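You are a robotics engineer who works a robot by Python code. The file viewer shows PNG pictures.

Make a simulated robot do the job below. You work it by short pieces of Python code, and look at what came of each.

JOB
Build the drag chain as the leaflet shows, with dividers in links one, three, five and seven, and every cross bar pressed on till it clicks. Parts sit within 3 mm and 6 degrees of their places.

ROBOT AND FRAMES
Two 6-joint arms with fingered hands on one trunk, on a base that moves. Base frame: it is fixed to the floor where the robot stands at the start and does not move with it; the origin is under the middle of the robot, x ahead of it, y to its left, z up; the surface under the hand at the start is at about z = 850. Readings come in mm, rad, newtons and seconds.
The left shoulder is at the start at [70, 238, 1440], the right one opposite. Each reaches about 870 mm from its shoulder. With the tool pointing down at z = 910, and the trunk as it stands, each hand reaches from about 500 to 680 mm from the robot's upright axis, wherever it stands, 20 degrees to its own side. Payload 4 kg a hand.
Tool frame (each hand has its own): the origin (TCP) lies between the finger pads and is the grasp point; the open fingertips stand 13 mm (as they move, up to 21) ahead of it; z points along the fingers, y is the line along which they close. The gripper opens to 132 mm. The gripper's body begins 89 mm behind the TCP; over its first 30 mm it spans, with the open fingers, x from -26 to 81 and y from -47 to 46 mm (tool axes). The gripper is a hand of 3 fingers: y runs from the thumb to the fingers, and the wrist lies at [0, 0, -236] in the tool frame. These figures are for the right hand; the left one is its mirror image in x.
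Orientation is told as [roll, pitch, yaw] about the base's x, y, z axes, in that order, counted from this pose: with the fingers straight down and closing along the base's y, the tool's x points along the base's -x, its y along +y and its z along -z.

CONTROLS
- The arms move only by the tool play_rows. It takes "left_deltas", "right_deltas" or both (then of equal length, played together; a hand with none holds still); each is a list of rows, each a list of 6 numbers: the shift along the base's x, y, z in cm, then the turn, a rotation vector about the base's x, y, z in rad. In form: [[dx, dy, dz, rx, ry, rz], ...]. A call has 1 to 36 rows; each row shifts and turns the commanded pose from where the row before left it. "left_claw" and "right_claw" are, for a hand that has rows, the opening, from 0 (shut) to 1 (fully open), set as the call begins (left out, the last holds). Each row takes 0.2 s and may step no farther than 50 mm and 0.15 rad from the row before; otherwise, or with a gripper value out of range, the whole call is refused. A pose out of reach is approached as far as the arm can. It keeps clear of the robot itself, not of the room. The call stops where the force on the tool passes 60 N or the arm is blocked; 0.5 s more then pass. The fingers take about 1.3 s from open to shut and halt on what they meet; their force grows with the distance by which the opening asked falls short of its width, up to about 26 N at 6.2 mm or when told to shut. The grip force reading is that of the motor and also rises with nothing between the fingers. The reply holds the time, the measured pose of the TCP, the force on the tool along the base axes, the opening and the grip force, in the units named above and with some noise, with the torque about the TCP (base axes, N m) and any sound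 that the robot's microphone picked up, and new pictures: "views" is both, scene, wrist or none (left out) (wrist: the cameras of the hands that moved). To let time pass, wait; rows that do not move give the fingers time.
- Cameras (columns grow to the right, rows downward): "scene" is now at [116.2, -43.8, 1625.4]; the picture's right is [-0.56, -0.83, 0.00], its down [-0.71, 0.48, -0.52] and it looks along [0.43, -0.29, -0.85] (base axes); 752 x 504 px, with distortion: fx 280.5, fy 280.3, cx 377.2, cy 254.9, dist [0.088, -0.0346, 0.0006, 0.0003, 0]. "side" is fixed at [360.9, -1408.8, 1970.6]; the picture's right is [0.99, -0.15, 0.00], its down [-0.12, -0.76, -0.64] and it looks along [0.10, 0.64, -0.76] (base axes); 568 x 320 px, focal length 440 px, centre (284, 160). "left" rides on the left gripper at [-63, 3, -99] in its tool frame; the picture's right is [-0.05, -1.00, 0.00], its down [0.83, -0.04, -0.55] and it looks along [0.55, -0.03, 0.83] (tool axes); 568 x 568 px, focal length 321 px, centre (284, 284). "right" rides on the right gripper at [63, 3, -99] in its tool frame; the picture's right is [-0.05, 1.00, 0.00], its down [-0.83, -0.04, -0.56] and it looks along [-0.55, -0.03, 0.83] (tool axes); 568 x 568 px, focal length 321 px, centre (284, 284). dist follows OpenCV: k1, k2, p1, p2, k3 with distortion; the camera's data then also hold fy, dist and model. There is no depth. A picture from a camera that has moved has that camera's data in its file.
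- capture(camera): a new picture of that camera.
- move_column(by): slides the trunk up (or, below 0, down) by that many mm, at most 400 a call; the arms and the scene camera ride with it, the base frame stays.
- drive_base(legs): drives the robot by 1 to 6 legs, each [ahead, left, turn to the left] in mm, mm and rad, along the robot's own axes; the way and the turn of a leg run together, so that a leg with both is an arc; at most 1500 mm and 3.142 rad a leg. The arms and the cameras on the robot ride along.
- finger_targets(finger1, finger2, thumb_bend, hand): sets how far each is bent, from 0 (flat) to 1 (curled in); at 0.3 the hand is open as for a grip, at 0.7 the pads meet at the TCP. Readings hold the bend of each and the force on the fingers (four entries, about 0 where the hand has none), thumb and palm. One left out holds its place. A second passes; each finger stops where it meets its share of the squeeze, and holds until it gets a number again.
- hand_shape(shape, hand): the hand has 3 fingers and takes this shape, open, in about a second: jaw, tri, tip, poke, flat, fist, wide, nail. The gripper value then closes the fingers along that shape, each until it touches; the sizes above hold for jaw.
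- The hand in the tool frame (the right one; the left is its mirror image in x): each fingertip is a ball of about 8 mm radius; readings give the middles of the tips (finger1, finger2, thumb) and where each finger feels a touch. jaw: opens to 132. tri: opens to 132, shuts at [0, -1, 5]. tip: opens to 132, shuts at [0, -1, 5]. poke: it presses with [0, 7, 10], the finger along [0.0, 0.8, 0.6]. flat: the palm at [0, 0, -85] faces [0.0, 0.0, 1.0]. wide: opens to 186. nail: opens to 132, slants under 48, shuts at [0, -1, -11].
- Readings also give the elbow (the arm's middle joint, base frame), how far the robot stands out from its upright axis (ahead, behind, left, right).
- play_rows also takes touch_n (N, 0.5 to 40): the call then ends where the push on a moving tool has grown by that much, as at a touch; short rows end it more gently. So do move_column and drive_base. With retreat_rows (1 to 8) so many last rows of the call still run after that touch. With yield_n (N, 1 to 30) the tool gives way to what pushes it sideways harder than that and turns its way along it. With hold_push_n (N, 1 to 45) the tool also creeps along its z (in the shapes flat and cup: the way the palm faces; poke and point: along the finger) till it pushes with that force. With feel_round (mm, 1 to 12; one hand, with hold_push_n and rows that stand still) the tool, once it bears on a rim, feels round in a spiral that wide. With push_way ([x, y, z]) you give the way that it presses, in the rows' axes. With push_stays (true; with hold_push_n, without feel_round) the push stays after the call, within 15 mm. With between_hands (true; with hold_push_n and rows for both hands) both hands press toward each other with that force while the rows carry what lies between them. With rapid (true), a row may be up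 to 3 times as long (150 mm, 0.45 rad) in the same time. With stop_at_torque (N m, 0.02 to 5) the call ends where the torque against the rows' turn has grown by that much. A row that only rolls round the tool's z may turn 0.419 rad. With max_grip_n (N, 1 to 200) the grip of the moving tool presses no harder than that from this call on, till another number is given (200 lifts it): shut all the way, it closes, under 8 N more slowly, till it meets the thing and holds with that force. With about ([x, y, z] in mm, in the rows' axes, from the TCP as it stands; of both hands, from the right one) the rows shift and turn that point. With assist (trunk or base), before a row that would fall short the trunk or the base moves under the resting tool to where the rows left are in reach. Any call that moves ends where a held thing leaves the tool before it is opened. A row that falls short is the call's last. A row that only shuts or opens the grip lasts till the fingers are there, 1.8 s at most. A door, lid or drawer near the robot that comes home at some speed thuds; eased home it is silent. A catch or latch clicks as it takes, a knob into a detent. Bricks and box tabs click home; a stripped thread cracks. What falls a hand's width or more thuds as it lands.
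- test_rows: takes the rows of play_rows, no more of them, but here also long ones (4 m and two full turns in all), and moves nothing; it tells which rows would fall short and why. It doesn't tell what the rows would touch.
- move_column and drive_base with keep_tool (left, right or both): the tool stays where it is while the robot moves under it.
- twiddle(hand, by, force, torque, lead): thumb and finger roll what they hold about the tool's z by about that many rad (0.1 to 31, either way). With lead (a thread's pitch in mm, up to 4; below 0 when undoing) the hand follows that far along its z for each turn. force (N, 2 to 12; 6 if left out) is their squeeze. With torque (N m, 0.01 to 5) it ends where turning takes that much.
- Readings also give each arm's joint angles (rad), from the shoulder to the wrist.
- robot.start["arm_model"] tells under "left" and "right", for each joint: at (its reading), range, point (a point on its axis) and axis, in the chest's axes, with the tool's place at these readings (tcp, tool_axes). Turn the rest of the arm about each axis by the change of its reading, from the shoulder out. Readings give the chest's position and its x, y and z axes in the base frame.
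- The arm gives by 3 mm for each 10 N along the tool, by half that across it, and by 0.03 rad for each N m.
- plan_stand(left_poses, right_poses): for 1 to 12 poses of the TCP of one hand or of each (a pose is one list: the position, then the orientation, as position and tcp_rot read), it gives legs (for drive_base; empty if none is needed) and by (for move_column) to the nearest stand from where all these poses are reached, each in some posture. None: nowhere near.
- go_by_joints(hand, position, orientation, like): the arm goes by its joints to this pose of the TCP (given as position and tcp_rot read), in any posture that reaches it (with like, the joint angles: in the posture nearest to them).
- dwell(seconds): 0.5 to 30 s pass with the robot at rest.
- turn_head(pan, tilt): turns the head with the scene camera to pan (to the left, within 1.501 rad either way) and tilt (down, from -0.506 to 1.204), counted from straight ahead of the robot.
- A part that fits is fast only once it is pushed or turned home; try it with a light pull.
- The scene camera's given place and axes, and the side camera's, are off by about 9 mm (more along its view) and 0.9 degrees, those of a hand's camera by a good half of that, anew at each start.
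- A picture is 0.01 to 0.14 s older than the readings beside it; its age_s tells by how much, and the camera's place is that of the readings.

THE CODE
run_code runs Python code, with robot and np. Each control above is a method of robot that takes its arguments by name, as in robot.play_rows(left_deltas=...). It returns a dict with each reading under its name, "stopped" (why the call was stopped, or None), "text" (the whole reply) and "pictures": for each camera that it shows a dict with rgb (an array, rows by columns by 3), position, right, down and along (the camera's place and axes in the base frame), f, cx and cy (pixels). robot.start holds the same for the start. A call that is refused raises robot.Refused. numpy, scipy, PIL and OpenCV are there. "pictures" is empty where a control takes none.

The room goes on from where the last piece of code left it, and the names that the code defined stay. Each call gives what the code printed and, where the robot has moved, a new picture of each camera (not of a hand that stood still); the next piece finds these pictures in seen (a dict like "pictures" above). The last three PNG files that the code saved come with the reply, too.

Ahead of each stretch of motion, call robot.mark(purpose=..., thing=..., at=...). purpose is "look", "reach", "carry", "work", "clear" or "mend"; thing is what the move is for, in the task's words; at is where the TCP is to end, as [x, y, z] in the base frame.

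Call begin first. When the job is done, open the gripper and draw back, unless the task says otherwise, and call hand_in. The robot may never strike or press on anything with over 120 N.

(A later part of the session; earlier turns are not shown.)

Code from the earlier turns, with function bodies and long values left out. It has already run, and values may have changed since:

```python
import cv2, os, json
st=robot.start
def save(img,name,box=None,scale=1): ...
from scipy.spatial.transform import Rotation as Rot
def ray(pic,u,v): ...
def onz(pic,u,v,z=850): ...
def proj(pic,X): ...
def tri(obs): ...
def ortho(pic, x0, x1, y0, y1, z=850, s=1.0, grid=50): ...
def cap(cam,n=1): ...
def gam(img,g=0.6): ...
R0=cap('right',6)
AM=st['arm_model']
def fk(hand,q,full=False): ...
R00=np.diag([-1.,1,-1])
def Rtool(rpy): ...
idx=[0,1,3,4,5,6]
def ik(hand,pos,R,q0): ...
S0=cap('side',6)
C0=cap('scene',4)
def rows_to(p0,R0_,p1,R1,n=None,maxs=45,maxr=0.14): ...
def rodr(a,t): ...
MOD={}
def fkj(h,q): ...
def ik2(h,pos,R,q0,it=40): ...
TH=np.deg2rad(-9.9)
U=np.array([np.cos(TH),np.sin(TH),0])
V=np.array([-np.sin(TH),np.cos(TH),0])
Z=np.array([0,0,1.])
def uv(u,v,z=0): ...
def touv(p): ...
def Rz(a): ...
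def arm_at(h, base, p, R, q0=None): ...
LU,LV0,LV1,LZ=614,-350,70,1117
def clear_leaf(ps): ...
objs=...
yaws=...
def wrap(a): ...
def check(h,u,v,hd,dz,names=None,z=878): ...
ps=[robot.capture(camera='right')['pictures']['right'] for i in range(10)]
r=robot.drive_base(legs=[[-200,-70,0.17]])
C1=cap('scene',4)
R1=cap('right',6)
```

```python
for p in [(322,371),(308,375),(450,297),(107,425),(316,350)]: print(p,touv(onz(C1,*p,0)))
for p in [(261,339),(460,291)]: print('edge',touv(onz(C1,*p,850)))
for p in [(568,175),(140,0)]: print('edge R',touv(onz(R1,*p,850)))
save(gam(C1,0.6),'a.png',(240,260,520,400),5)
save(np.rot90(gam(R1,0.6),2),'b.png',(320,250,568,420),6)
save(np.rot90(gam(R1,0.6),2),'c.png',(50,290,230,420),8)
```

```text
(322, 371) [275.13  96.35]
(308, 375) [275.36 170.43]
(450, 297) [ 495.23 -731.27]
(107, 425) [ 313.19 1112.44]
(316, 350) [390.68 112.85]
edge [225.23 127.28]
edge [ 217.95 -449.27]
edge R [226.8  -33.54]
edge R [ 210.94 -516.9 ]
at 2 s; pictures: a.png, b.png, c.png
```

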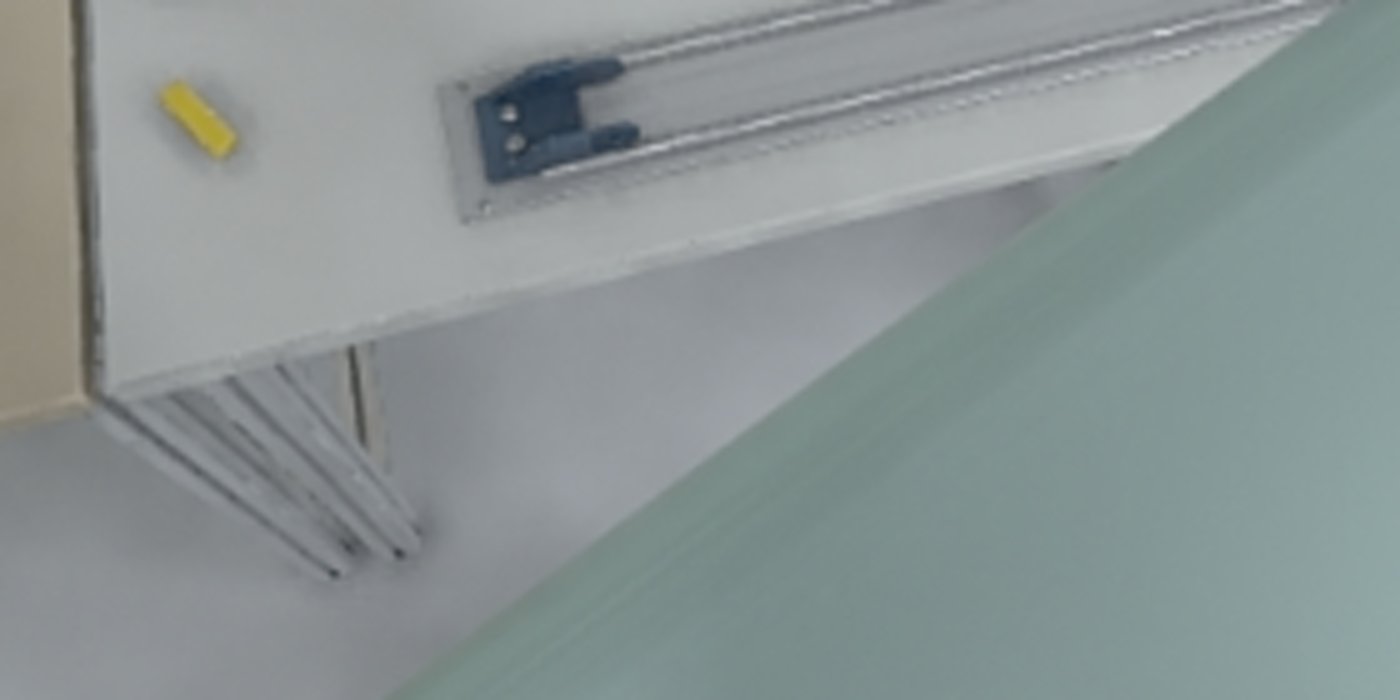

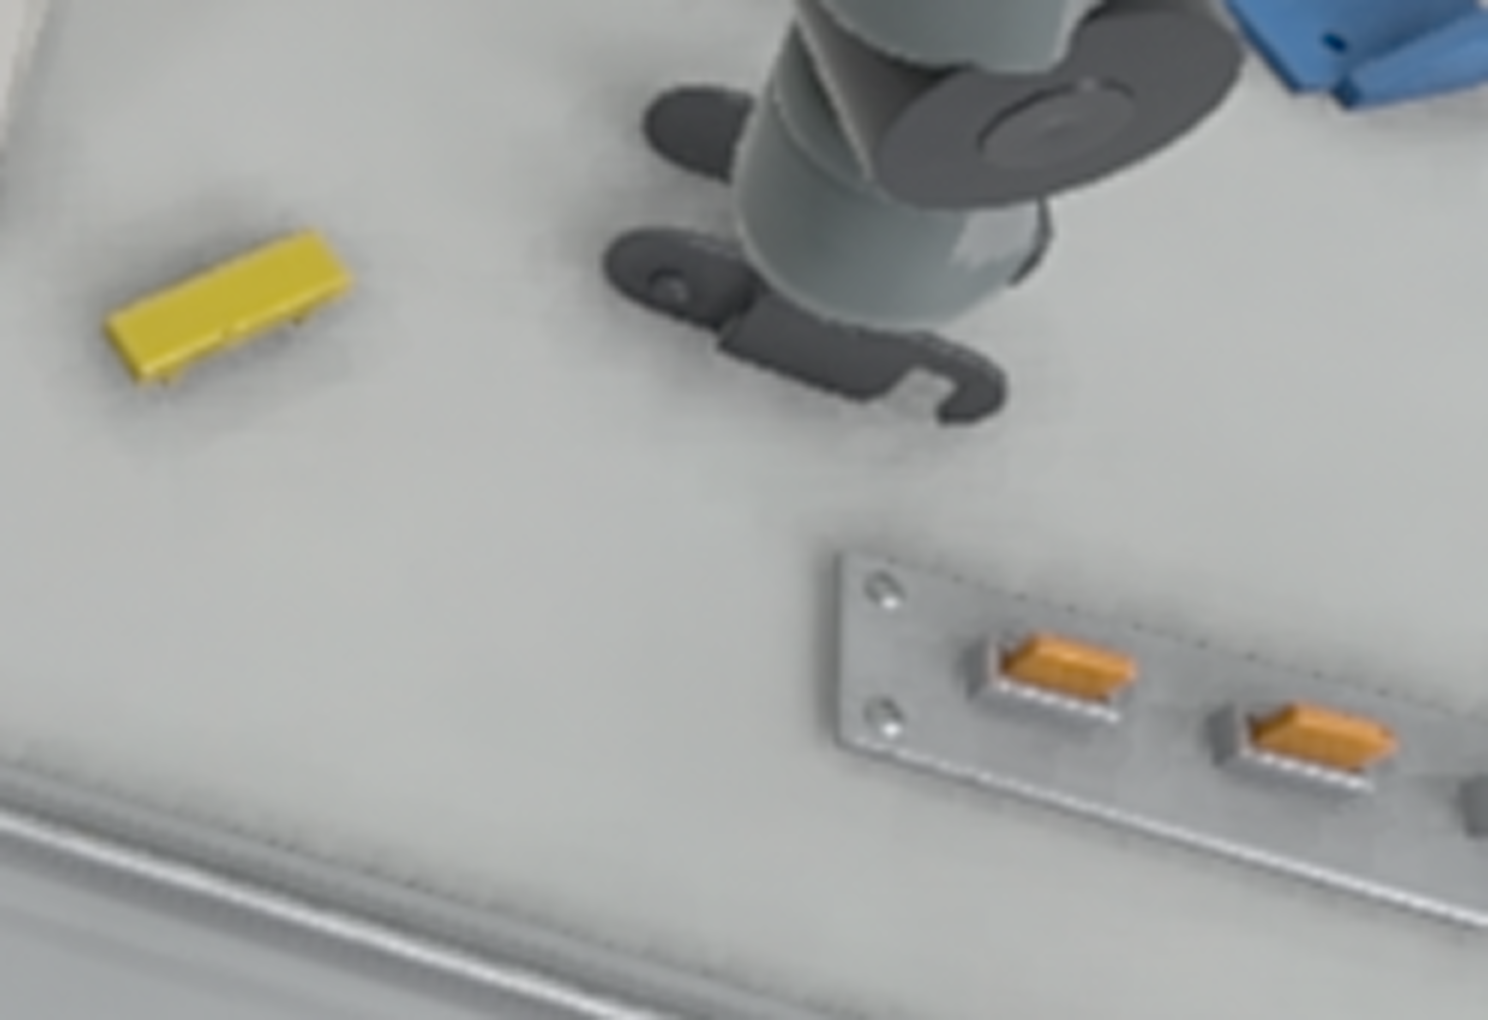

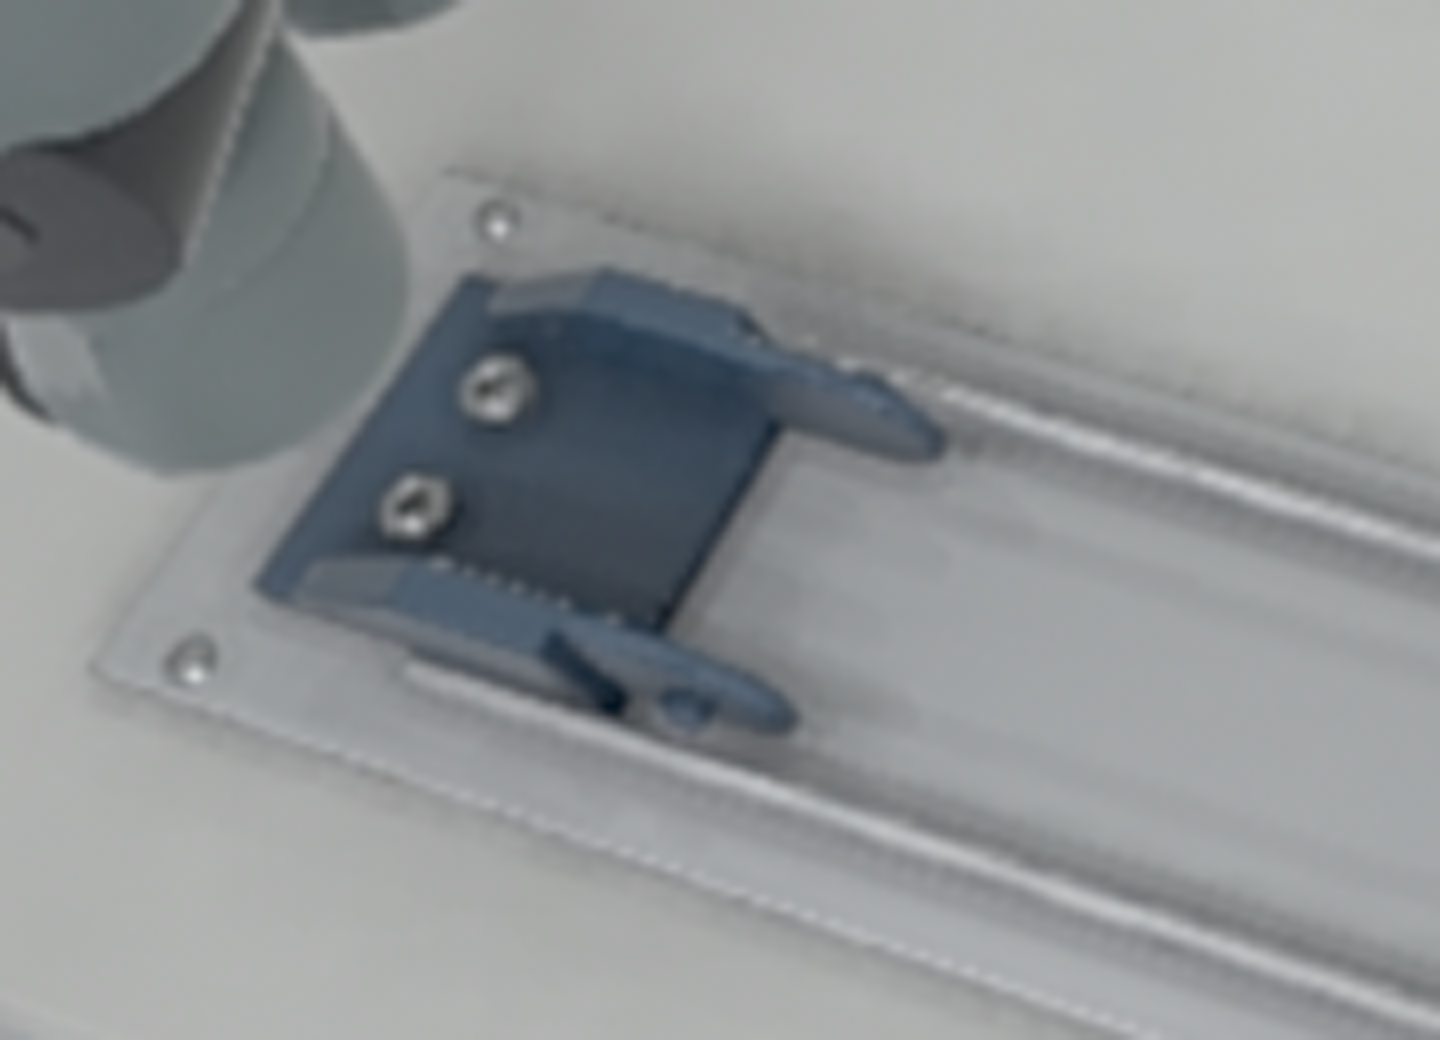

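```python
from scipy.interpolate import CubicSpline, PchipInterpolator
S=dict(r)   # last readings
LOG=[]
def upd(r):
    global S
    if 'right_position' in r: S=dict(r); LOG.append({k:v for k,v in r.items() if k not in('pictures',)})
    return r
def brief(r=None,h='right'):
    r=r or S
    t=r['text']; extra=[l for l in t.split('\n') if not l.startswith(('left_','right_','clock','trunk','robot x','stands','chest','head'))]
    print('t%.1f'%r['clock'],'pos',r[h+'_position'],'rot',r[h+'_tcp_rot'],'F',r[h+'_force'],'M',r[h+'_moment'],'w',r[h+'_grip_width'],'gf',r[h+'_gripper_force'],'ff',r[h+'_finger forces'],'stop',r['stopped'],extra)
def pose(h='right',r=None):
    r=r or S; return np.array(r[h+'_position'],float),Rtool(r[h+'_tcp_rot'])
def basepose(r=None):
    r=r or S; a=np.array(r['chest axes']); c=np.array(r['chest position']); hd=np.arctan2(a[0][1],a[0][0])
    return (c[0]-4*np.cos(hd),c[1]-4*np.sin(hd),hd,c[2]-1439)
def path(way,h='right',vmax=42,wmax=0.14,rollmax=0.33,n=None,start=None):
    # way: list of (x,y,z,roll,pitch,yaw) with yaw unwrapped; smooth path with eased ends -> poses
    p0=np.r_[S[h+'_position'],S[h+'_tcp_rot']] if start is None else np.array(start,float)
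    W=np.array([p0]+[list(w) for w in way],float)
    seg=np.maximum(np.linalg.norm(np.diff(W[:,:3],axis=0),axis=1)/vmax,np.linalg.norm(np.diff(W[:,3:],axis=0),axis=1)/wmax)+1e-6
    s=np.r_[0,np.cumsum(seg)]
    f=PchipInterpolator(s,W) if len(W)>2 else (lambda t: W[0]+np.outer(t/s[-1],W[1]-W[0]))
    N=n or max(1,int(np.ceil(s[-1])))
    while True:
        w=np.ones(N)
        if N>=4: w[0]=w[-1]=0.5
        if N>=8: w[0]=w[-1]=0.35;w[1]=w[-2]=0.75
        t=np.r_[0,np.cumsum(w)]/w.sum()*s[-1]
        Q=f(t); rows=[]
        for a,b in zip(Q[:-1],Q[1:]):
            rows.append(list(np.r_[(b[:3]-a[:3])/10,Rot.from_matrix(Rtool(b[3:])@Rtool(a[3:]).T).as_rotvec()]))
        A=np.array(rows)
        if np.linalg.norm(A[:,:3],axis=1).max()*10<=min(49,vmax*1.15) and np.linalg.norm(A[:,3:],axis=1).max()<=0.148: break
        N+=1
    return rows,Q
def sim(Q,h='right',base=None,q0=None,verbose=True):
    base=base or basepose(); q=np.array(q0 if q0 is not None else S[h+'_joint angles']); out=[]
    for w in Q:
        q,e,ps=arm_at(h,base,w[:3],Rtool(w[3:]),q); out.append(np.r_[q,e,clear_leaf(ps)])
    out=np.array(out)
    if verbose: print('q min',out.min(0),'\nq max',out.max(0),'\nq end',out[-1])
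    return out
def leg_to(u,v,hd,base=None):
    b=base or basepose(); t=uv(u,v); H=TH+np.deg2rad(hd); th=H-b[2]
    d=Rz(-b[2]-th/2)@np.array([t[0]-b[0],t[1]-b[1],0]); d/=np.sinc(th/2/np.pi)
    return [float(d[0]),float(d[1]),float(th)]
def standof(u,v,hd,dz=0):
    t=uv(u,v); return (t[0],t[1],TH+np.deg2rad(hd),dz)
def via_base(p,yaw,bfrom,bto):
    # pose which, held while driving from bfrom to bto, ends at p,yaw
    d=Rz(bfrom[2]-bto[2])@np.array([p[0]-bto[0],p[1]-bto[1],0])
    return [bfrom[0]+d[0],bfrom[1]+d[1],p[2],0,0,yaw+bfrom[2]-bto[2]]
b=basepose();print(b,touv(b[:2]))
b1=standof(10,-115,28)
goal=via_base([530,-648,975],np.deg2rad(-35),b,b1);print(goal)
def rob(p,b=None):
    b=b or basepose(); d=Rz(b[2])@np.array([p[0],p[1],0]); return [b[0]+d[0],b[1]+d[1],p[2]]
rowsR,Q=path([rob([390,-440,1040])+[0,0,-0.15],goal],n=12); o=sim(Q)
print(robot.test_rows(right_deltas=rowsR)['text'])
RL=Rot.from_matrix(Rz(b[2])@rodr(np.array([0,1.,0]),-0.6)).as_euler('xyz')
rowsL,QL=path([rob([530,380,1190])+list(RL)],'left',n=len(rowsR)); o=sim(QL,'left')
print(robot.test_rows(left_deltas=rowsL)['text'],len(rowsL),len(rowsR))
```

```text
(np.float64(-196.84239572250297), np.float64(-90.5763992661072), np.float64(0.16991626093473441), np.float64(0.20000000000004547)) [-178.34 -123.07]
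[np.float64(259.80033045301684), np.float64(-696.4423283197881), 975, 0, 0, np.float64(-0.7568535718742545)]
q min [ -0.27   1.01   0.     1.15   1.01  -1.72  -1.05   0.01 271.95] 
q max [ -0.09   1.38   0.     2.25   1.33  -1.26  -0.86   0.29 368.79] 
q end [ -0.13   1.16   0.     1.15   1.25  -1.28  -1.05   0.01 341.75]
every row is in reach
right fingertips at the last pose, as now bent (base frame): [[301.0, -634.0, 971.0], [318.0, -650.0, 971.0], [207.0, -750.0, 972.0]]
q min [  0.16  -0.     0.     0.9   -0.    -1.95   1.55   0.   366.02] 
q max [  0.92   0.92   0.     2.13   0.81  -1.51   2.01   0.08 632.27] 
q end [  0.16   0.92   0.     2.13   0.81  -1.51   2.01   0.01 632.27]
every row is in reach
left fingertips at the last pose, as now bent (base frame): [[261.0, 450.0, 1192.0], [241.0, 447.0, 1179.0], [276.0, 302.0, 1186.0]] 12 12
at 2 s; pictures: scene, side
```

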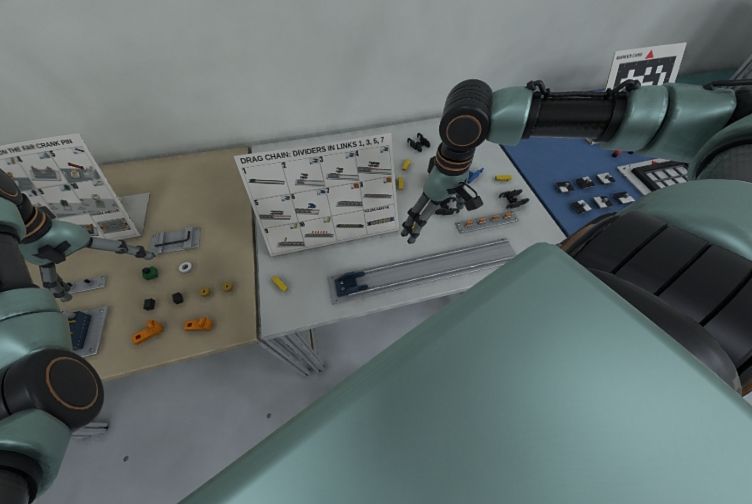

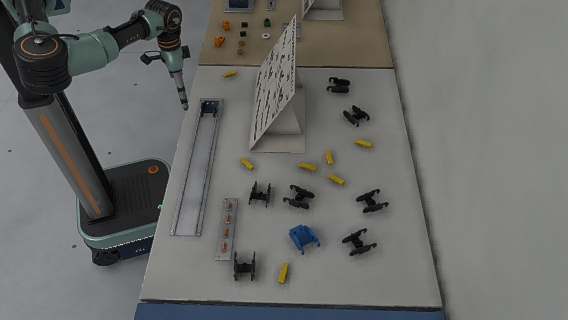

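```python
PICS={}
def snap(name,n=5,cam='right'):
    p=cap(cam,n); p['S']=dict(S); p['S'].pop('pictures',None); PICS[name]=p; return p
PICS['R0']=R0;R0['S']={k:v for k,v in st.items() if k!='pictures'};PICS['R1']=R1;R1['S']=dict(S)
robot.mark(purpose='reach',thing='link one',at=[530,-648,975])
r=upd(robot.play_rows(left_deltas=rowsL,right_deltas=rowsR,right_claw=0.68)); brief(); print(S['right_fingertips'],S['right_bend'],S['right_joint angles'])
p=snap('R2')
r=upd(robot.drive_base(legs=[leg_to(10,-115,28)])); brief(); print(basepose(),b1)
p=snap('B0')
save(gam(PICS['R2'],0.7),'a.png',None,2)
save(gam(PICS['B0'],0.55),'b.png',None,2)
```

```text
t5.8 pos [258.6, -697.1, 975.5] rot [-0.001, 0.004, -0.757] F [-0.5, 0.3, 0.2] M [-0.04, -0.01, -0.01] w 89.9 gf 0.1 ff [0.0, 0.0, 0.1, 0.1, 0.0, 0.0] stop None ["left joints allow a turn about the tool's z of: [4.887, -0.873]", "right joints allow a turn about the tool's z of: [4.014, -1.92]"]
[[12.0, 53.5, 6.3], [-12.3, 53.5, 6.2], [-0.5, -54.1, 3.6]] [0.43, 0.43, 0.44] [-0.168, 1.185, 0.0, 1.155, 1.285, -1.267, -1.047]
t8.0 pos [529.3, -650.2, 974.5] rot [0.001, 0.006, -0.611] F [0.4, 0.2, 0.5] M [0.0, -0.02, -0.01] w 89.9 gf 0.1 ff [0.1, 0.0, 0.1, 0.1, 0.0, 0.0] stop None []
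(np.float64(-7.602303783920107), np.float64(-115.14196857238291), np.float64(0.3157107201791427), np.float64(0.0)) (np.float64(-9.92075327058436), np.float64(-115.00686351059309), np.float64(0.31590459461097364), 0)
at 8 s; pictures: scene, right, left, side, a.png, b.png
```

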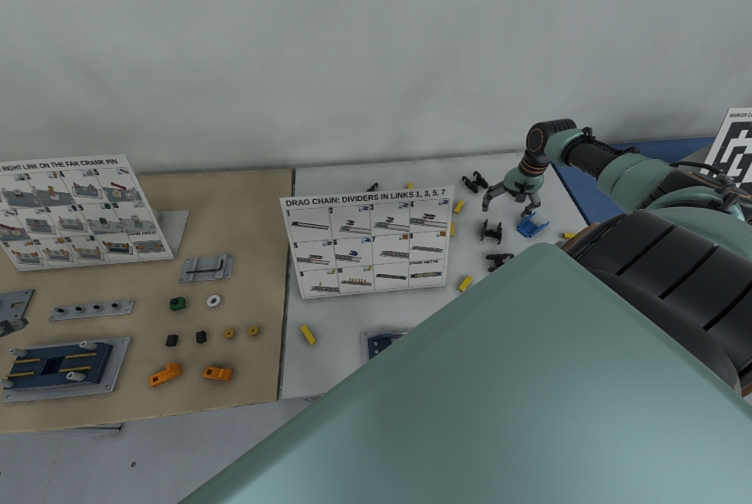

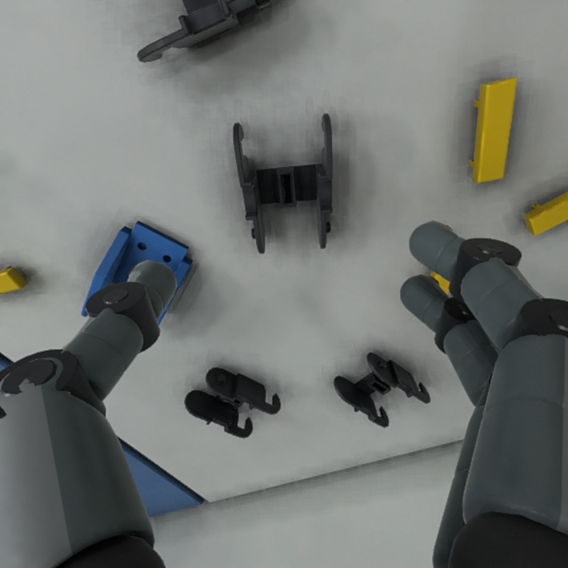

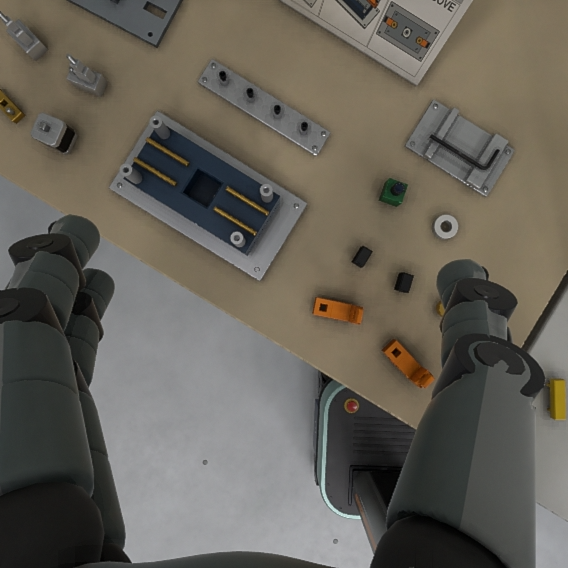

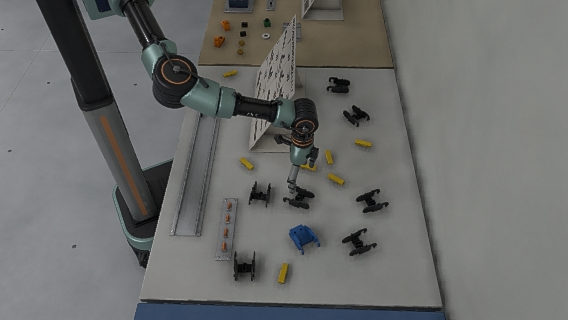

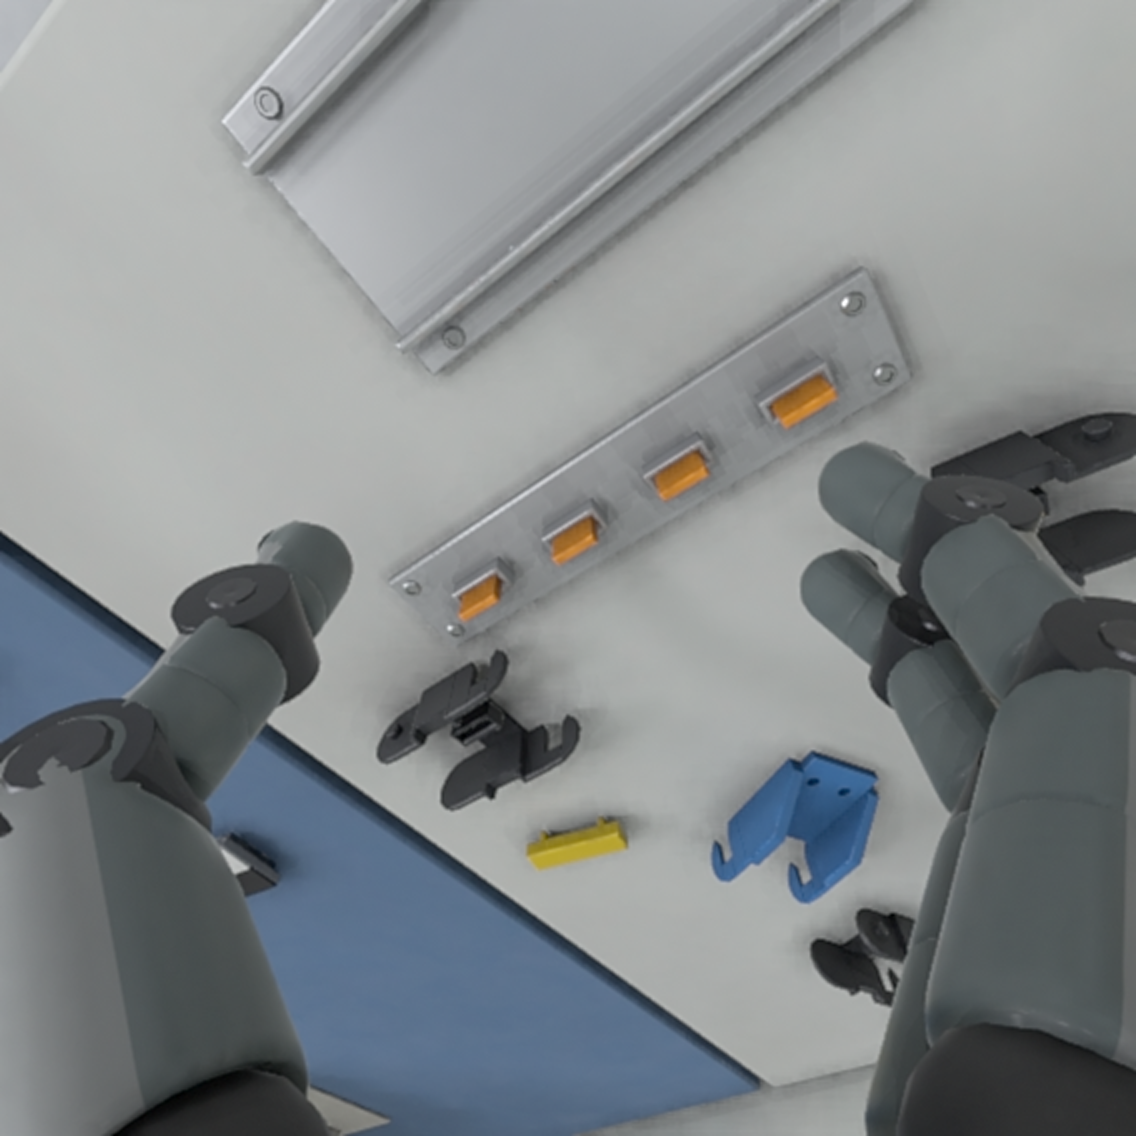

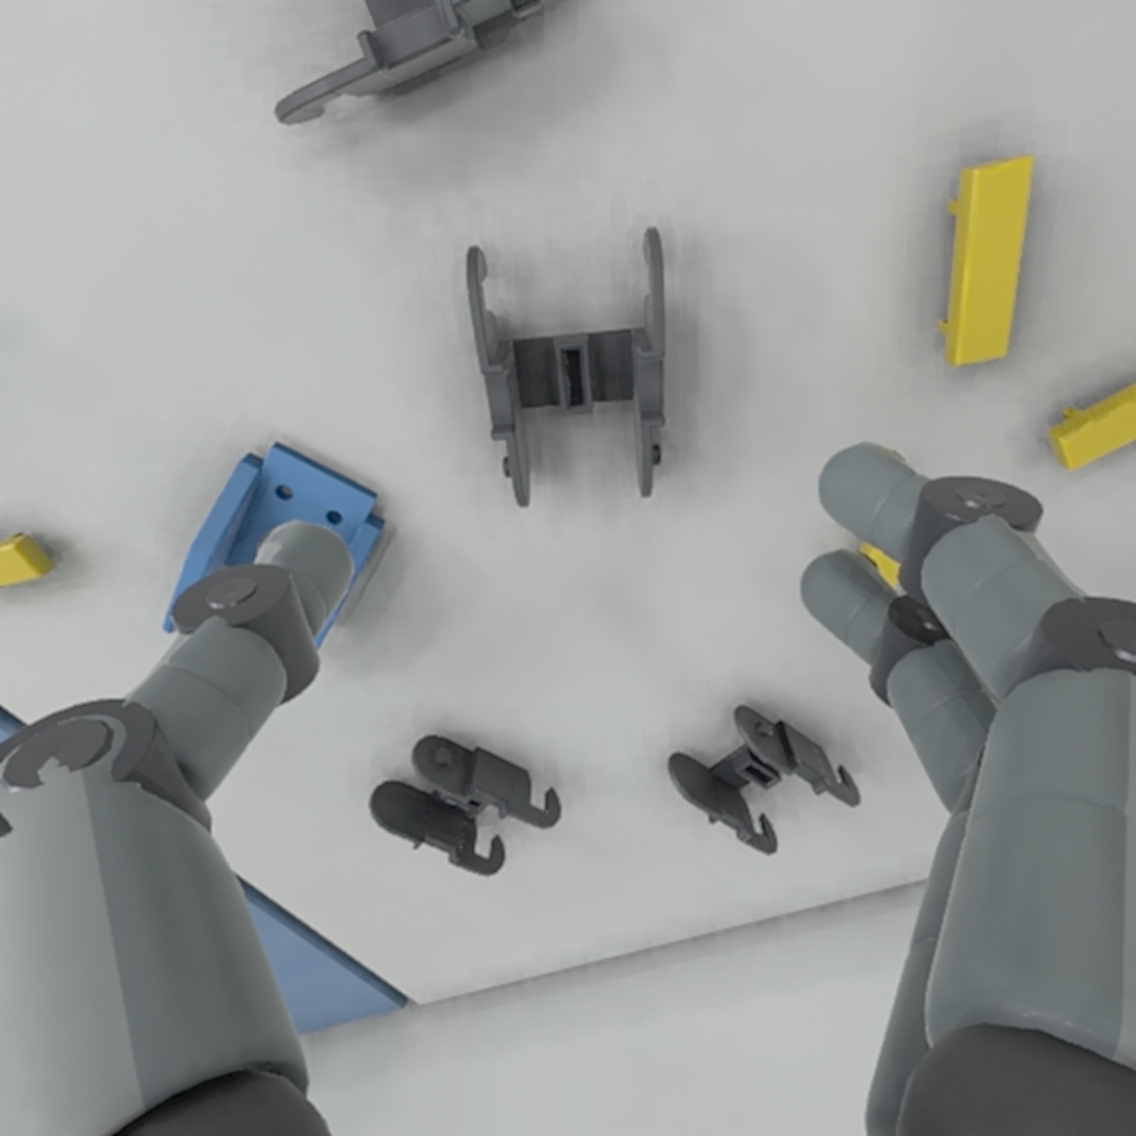

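```python
def zoom(pic,box,scale,g=0.5,ticks=10,lo=None,hi=None):
    x0,y0,x1,y1=box
    a=np.array(pic.get('f32',pic['rgb']),np.float32)
    M=np.array([[scale,0,-x0*scale],[0,scale,-y0*scale]],np.float32)   # pixel centre (u,v) -> ((u-x0)*s,(v-y0)*s)
    im=cv2.warpAffine(a,M,(int((x1-x0)*scale),int((y1-y0)*scale)),flags=cv2.INTER_CUBIC)
    if lo is not None: im=(im-lo)/(hi-lo)*255
    im=np.ascontiguousarray(gam(np.clip(im,0,255),g))
    if ticks:
        for x in range(int(np.ceil(x0/ticks))*ticks,int(x1),ticks):
            c=int((x-x0)*scale); cv2.line(im,(c,0),(c,8),(255,0,0),1); cv2.putText(im,str(x),(c-12,20),0,0.4,(255,0,0),1)
        for y in range(int(np.ceil(y0/ticks))*ticks,int(y1),ticks):
            c=int((y-y0)*scale); cv2.line(im,(0,c),(8,c),(255,0,0),1); cv2.putText(im,str(y),(10,c+4),0,0.4,(255,0,0),1)
    return im
B0=snap('B0',12);R2=PICS['R2']
save(zoom(B0,(220,105,350,260),8,0.7,lo=0,hi=130),'a.png')
save(zoom(B0,(175,340,440,445),5.5,0.7,lo=0,hi=130),'b.png')
save(zoom(R2,(180,310,330,445),8,0.7,lo=0,hi=170),'c.png')
for k,p in PICS.items():
    P_,R_=pose('right',p['S']); print(k,R_.T@(p['position']-P_),(R_.T@np.c_[p['right'],p['down'],p['along']]).T.ravel().round(4)*100)
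```

```text
R0 [ 61.8    2.14 -98.9 ] [ -4.94  99.87  -0.06 -83.13  -4.14 -55.42 -55.34  -2.69  83.24]
R1 [ 62.78   3.76 -98.53] [ -5.23  99.85   0.05 -83.24  -4.33 -55.24 -55.16  -2.93  83.35]
R2 [ 62.97   3.24 -98.55] [ -5.12  99.87  -0.26 -82.99  -4.4  -55.63 -55.56  -2.63  83.11]
B0 [ 60.61   2.99 -99.34] [ -5.09  99.87   0.07 -83.05  -4.2  -55.53 -55.46  -2.88  83.17]
at 8 s; pictures: a.png, b.png, c.png
```

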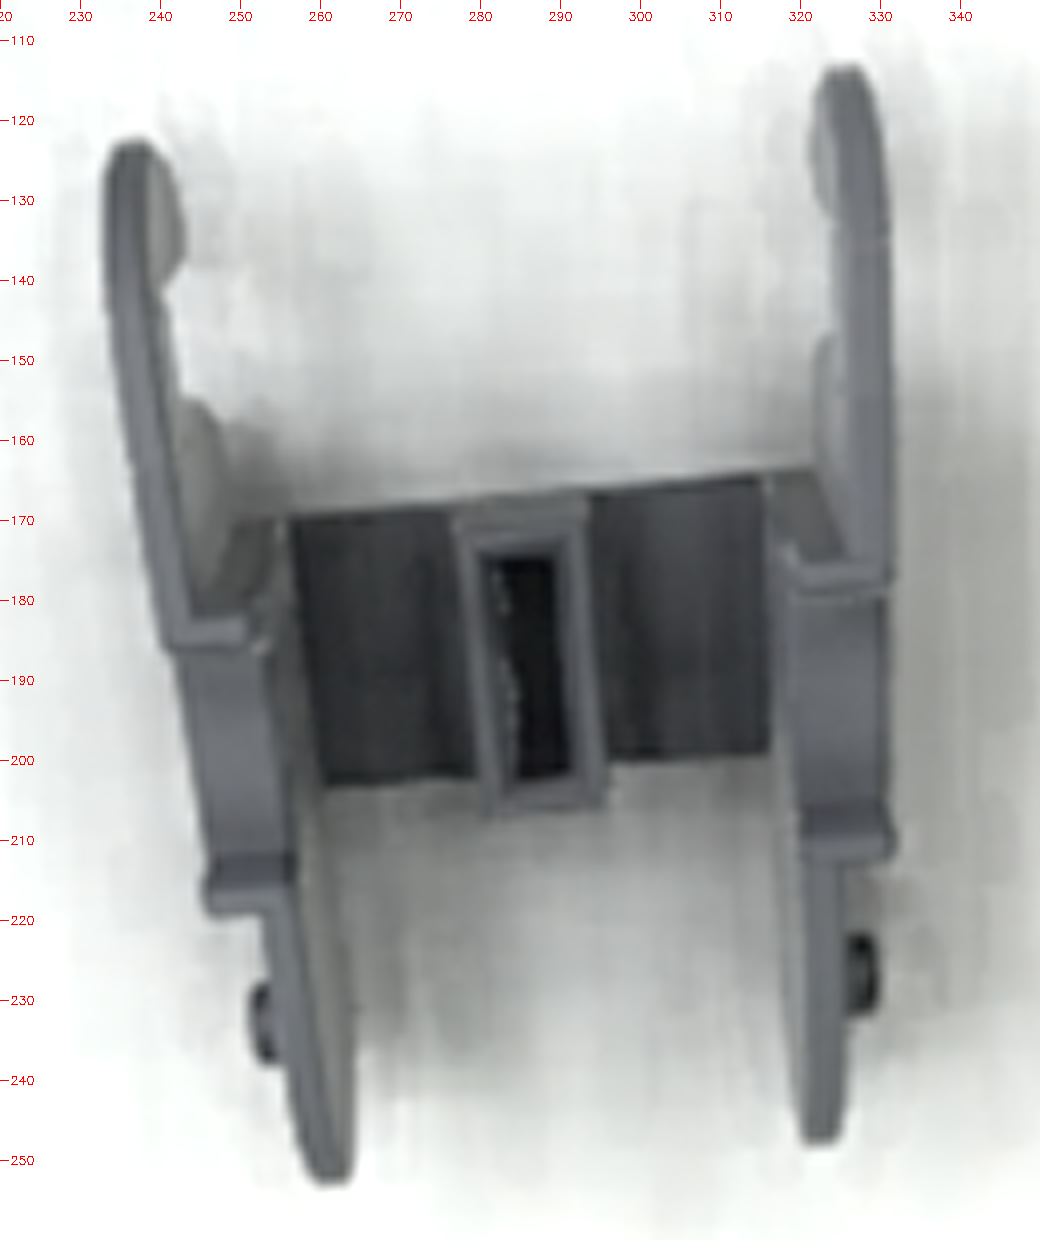

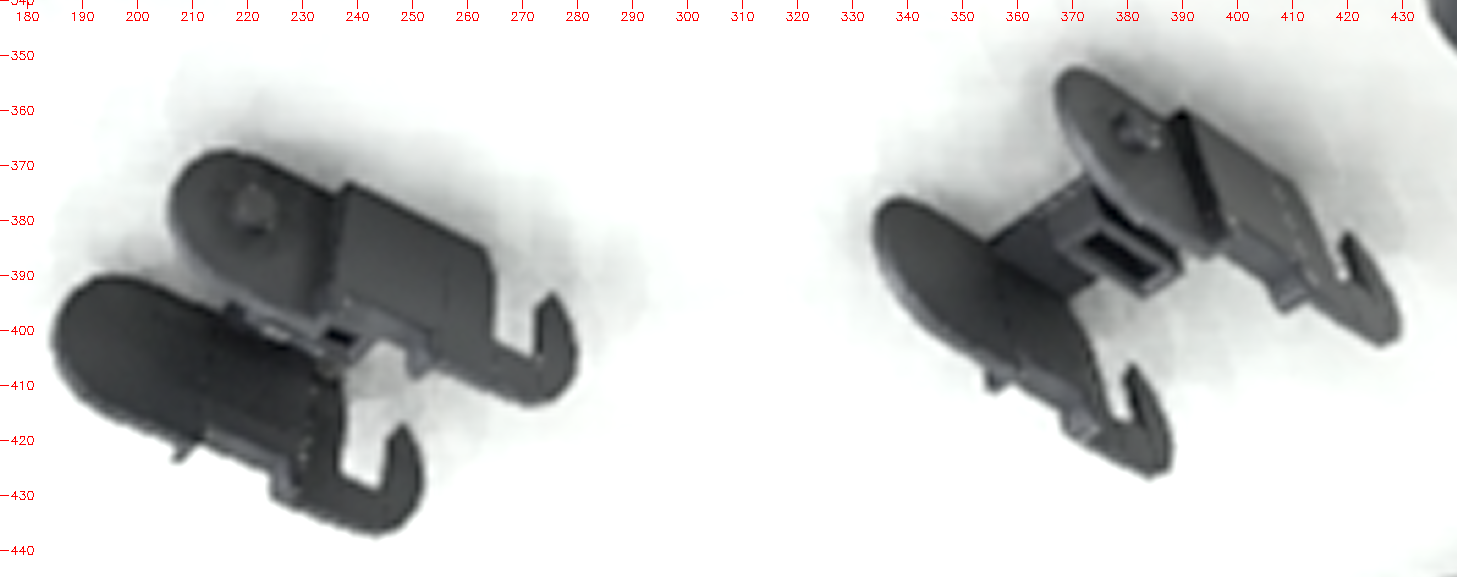

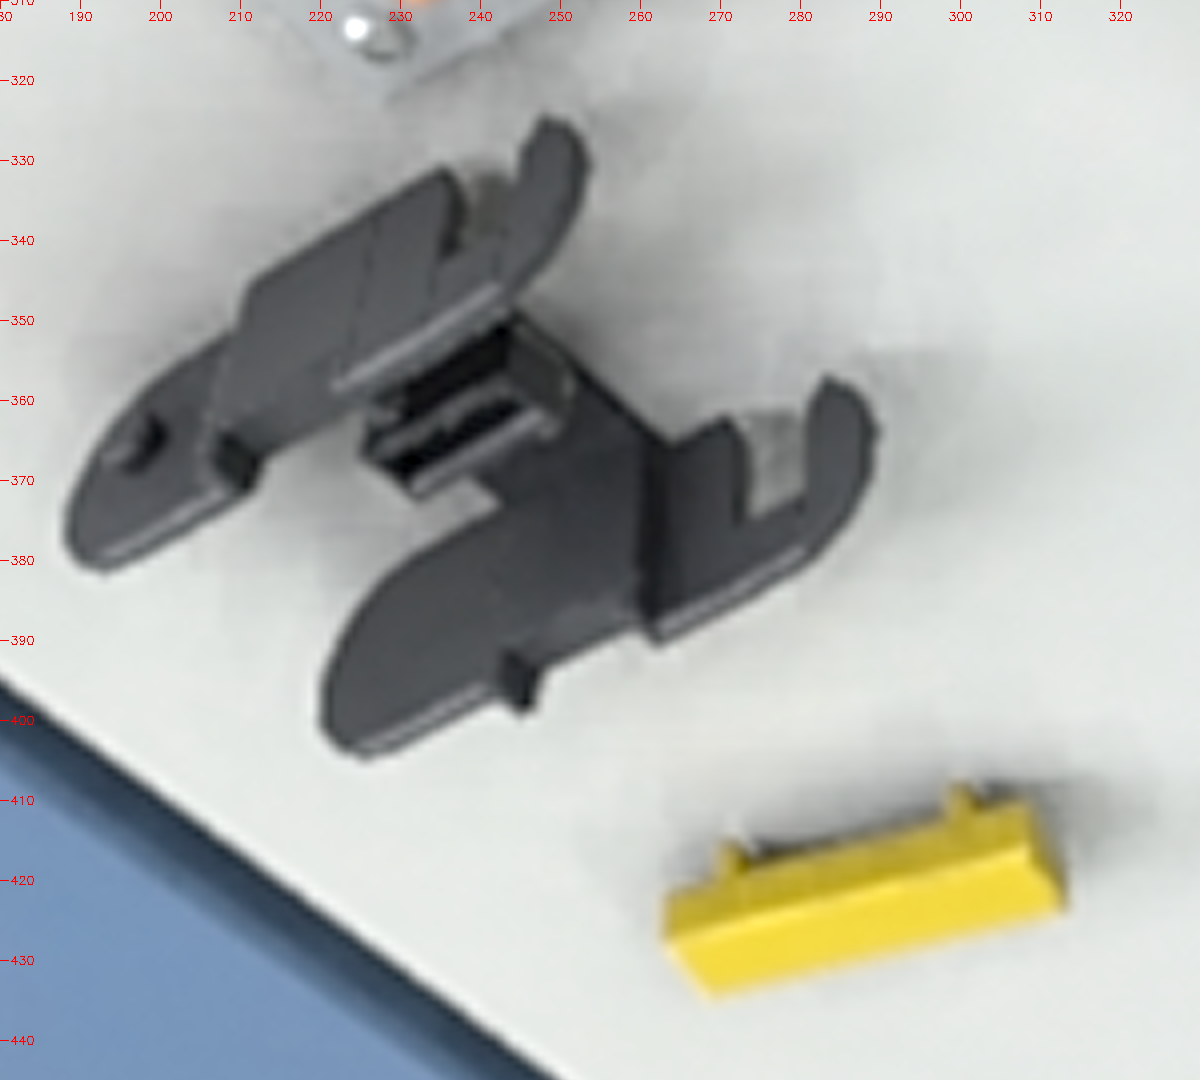

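```python
def pr(pic,pts,z):
    return np.array([onz(pic,u,v,z) for u,v in pts])
c=pr(B0,[(240.5,186.5),(331.5,180),(245.5,219.5),(332,213)],884); print(c, c.mean(0))
O=c.mean(0); ex=(c[0]+c[1]-c[2]-c[3]); ex/=np.linalg.norm(ex); ey=np.cross(Z,ex)
ey2=c[0]+c[2]-c[1]-c[3]; ey2/=np.linalg.norm(ey2); print(ex,ey,ey2)
def loc(pts,z): 
    d=pr(B0,pts,z)-O; return np.c_[d@ex,d@ey]
print('lugs',loc([(240.5,186.5),(331.5,180),(245.5,219.5),(332,213),(251,182.5),(319,176),(255.5,216),(321,209.5)],884))
print('hook tips',loc([(237,122.3),(325.5,113)],867))
print('hook plate',loc([(234,150),(239,150),(326,150),(331,150)],884))
print('pin plate',loc([(255,230),(259.5,230),(320.5,225),(325.5,225)],880))
print('pin tips',loc([(261,253),(322.5,248)],865))
print('pins',loc([(251,233),(330,226.5),(253,228),(253,238)],865))
print('floor',loc([(256,170),(315.5,164.5),(260.5,203),(316,199)],854))
print('socket',loc([(277,170.5),(293.5,169),(280.5,207.5),(296.5,206),(280,174.5),(289.5,173.5),(283,202.5),(292,202)],866))
# link E seen from the side: pins, hook slots
print(tri([(R0,114.8,194.3),(R1,567-(320+670/6),567-(250+288/6))]))
print(onz(R0,114.8,194.3,865))
```

```text
[[ 510.49 -668.31  884.  ]
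 [ 540.34 -623.83  884.  ]
 [ 527.73 -679.73  884.  ]
 [ 557.44 -634.68  884.  ]] [ 534.   -651.64  884.  ]
[-0.84  0.54  0.  ] [-0.54 -0.84  0.  ] [-0.55 -0.83  0.  ]
lugs [[ 10.66  26.78]
 [  9.81 -26.78]
 [-10.02  26.98]
 [-10.44 -26.98]
 [ 12.44  20.27]
 [ 12.73 -19.57]
 [ -8.28  20.43]
 [ -7.6  -20.25]]
hook tips [[ 42.78  25.56]
 [ 43.13 -25.64]]
hook plate [[ 31.01  27.13]
 [ 30.77  24.36]
 [ 26.59 -23.83]
 [ 26.35 -26.6 ]]
pin plate [[-19.29  22.56]
 [-19.55  19.64]
 [-19.5  -20.04]
 [-19.78 -23.25]]
pin tips [[-44.18  22.68]
 [-43.99 -22.31]]
pins [[-27.79  27.71]
 [-27.69 -27.87]
 [-24.16  25.78]
 [-31.75  26.84]]
floor [[ 12.09  19.56]
 [ 12.19 -19.98]
 [-10.54  19.43]
 [-11.05 -19.56]]
socket [[ 13.51   5.17]
 [ 13.52  -5.24]
 [-10.68   5.2 ]
 [-10.58  -5.55]
 [ 10.89   3.52]
 [ 10.99  -2.53]
 [ -7.4    3.23]
 [ -7.58  -2.76]]
(array([ 408.94, -589.93,  846.18]), [array([ 0.3, -0.2]), array([-0.3,  0.1])])
[ 403.47 -580.06  865.  ]
at 8 s; pictures: none, as the robot has not moved
```

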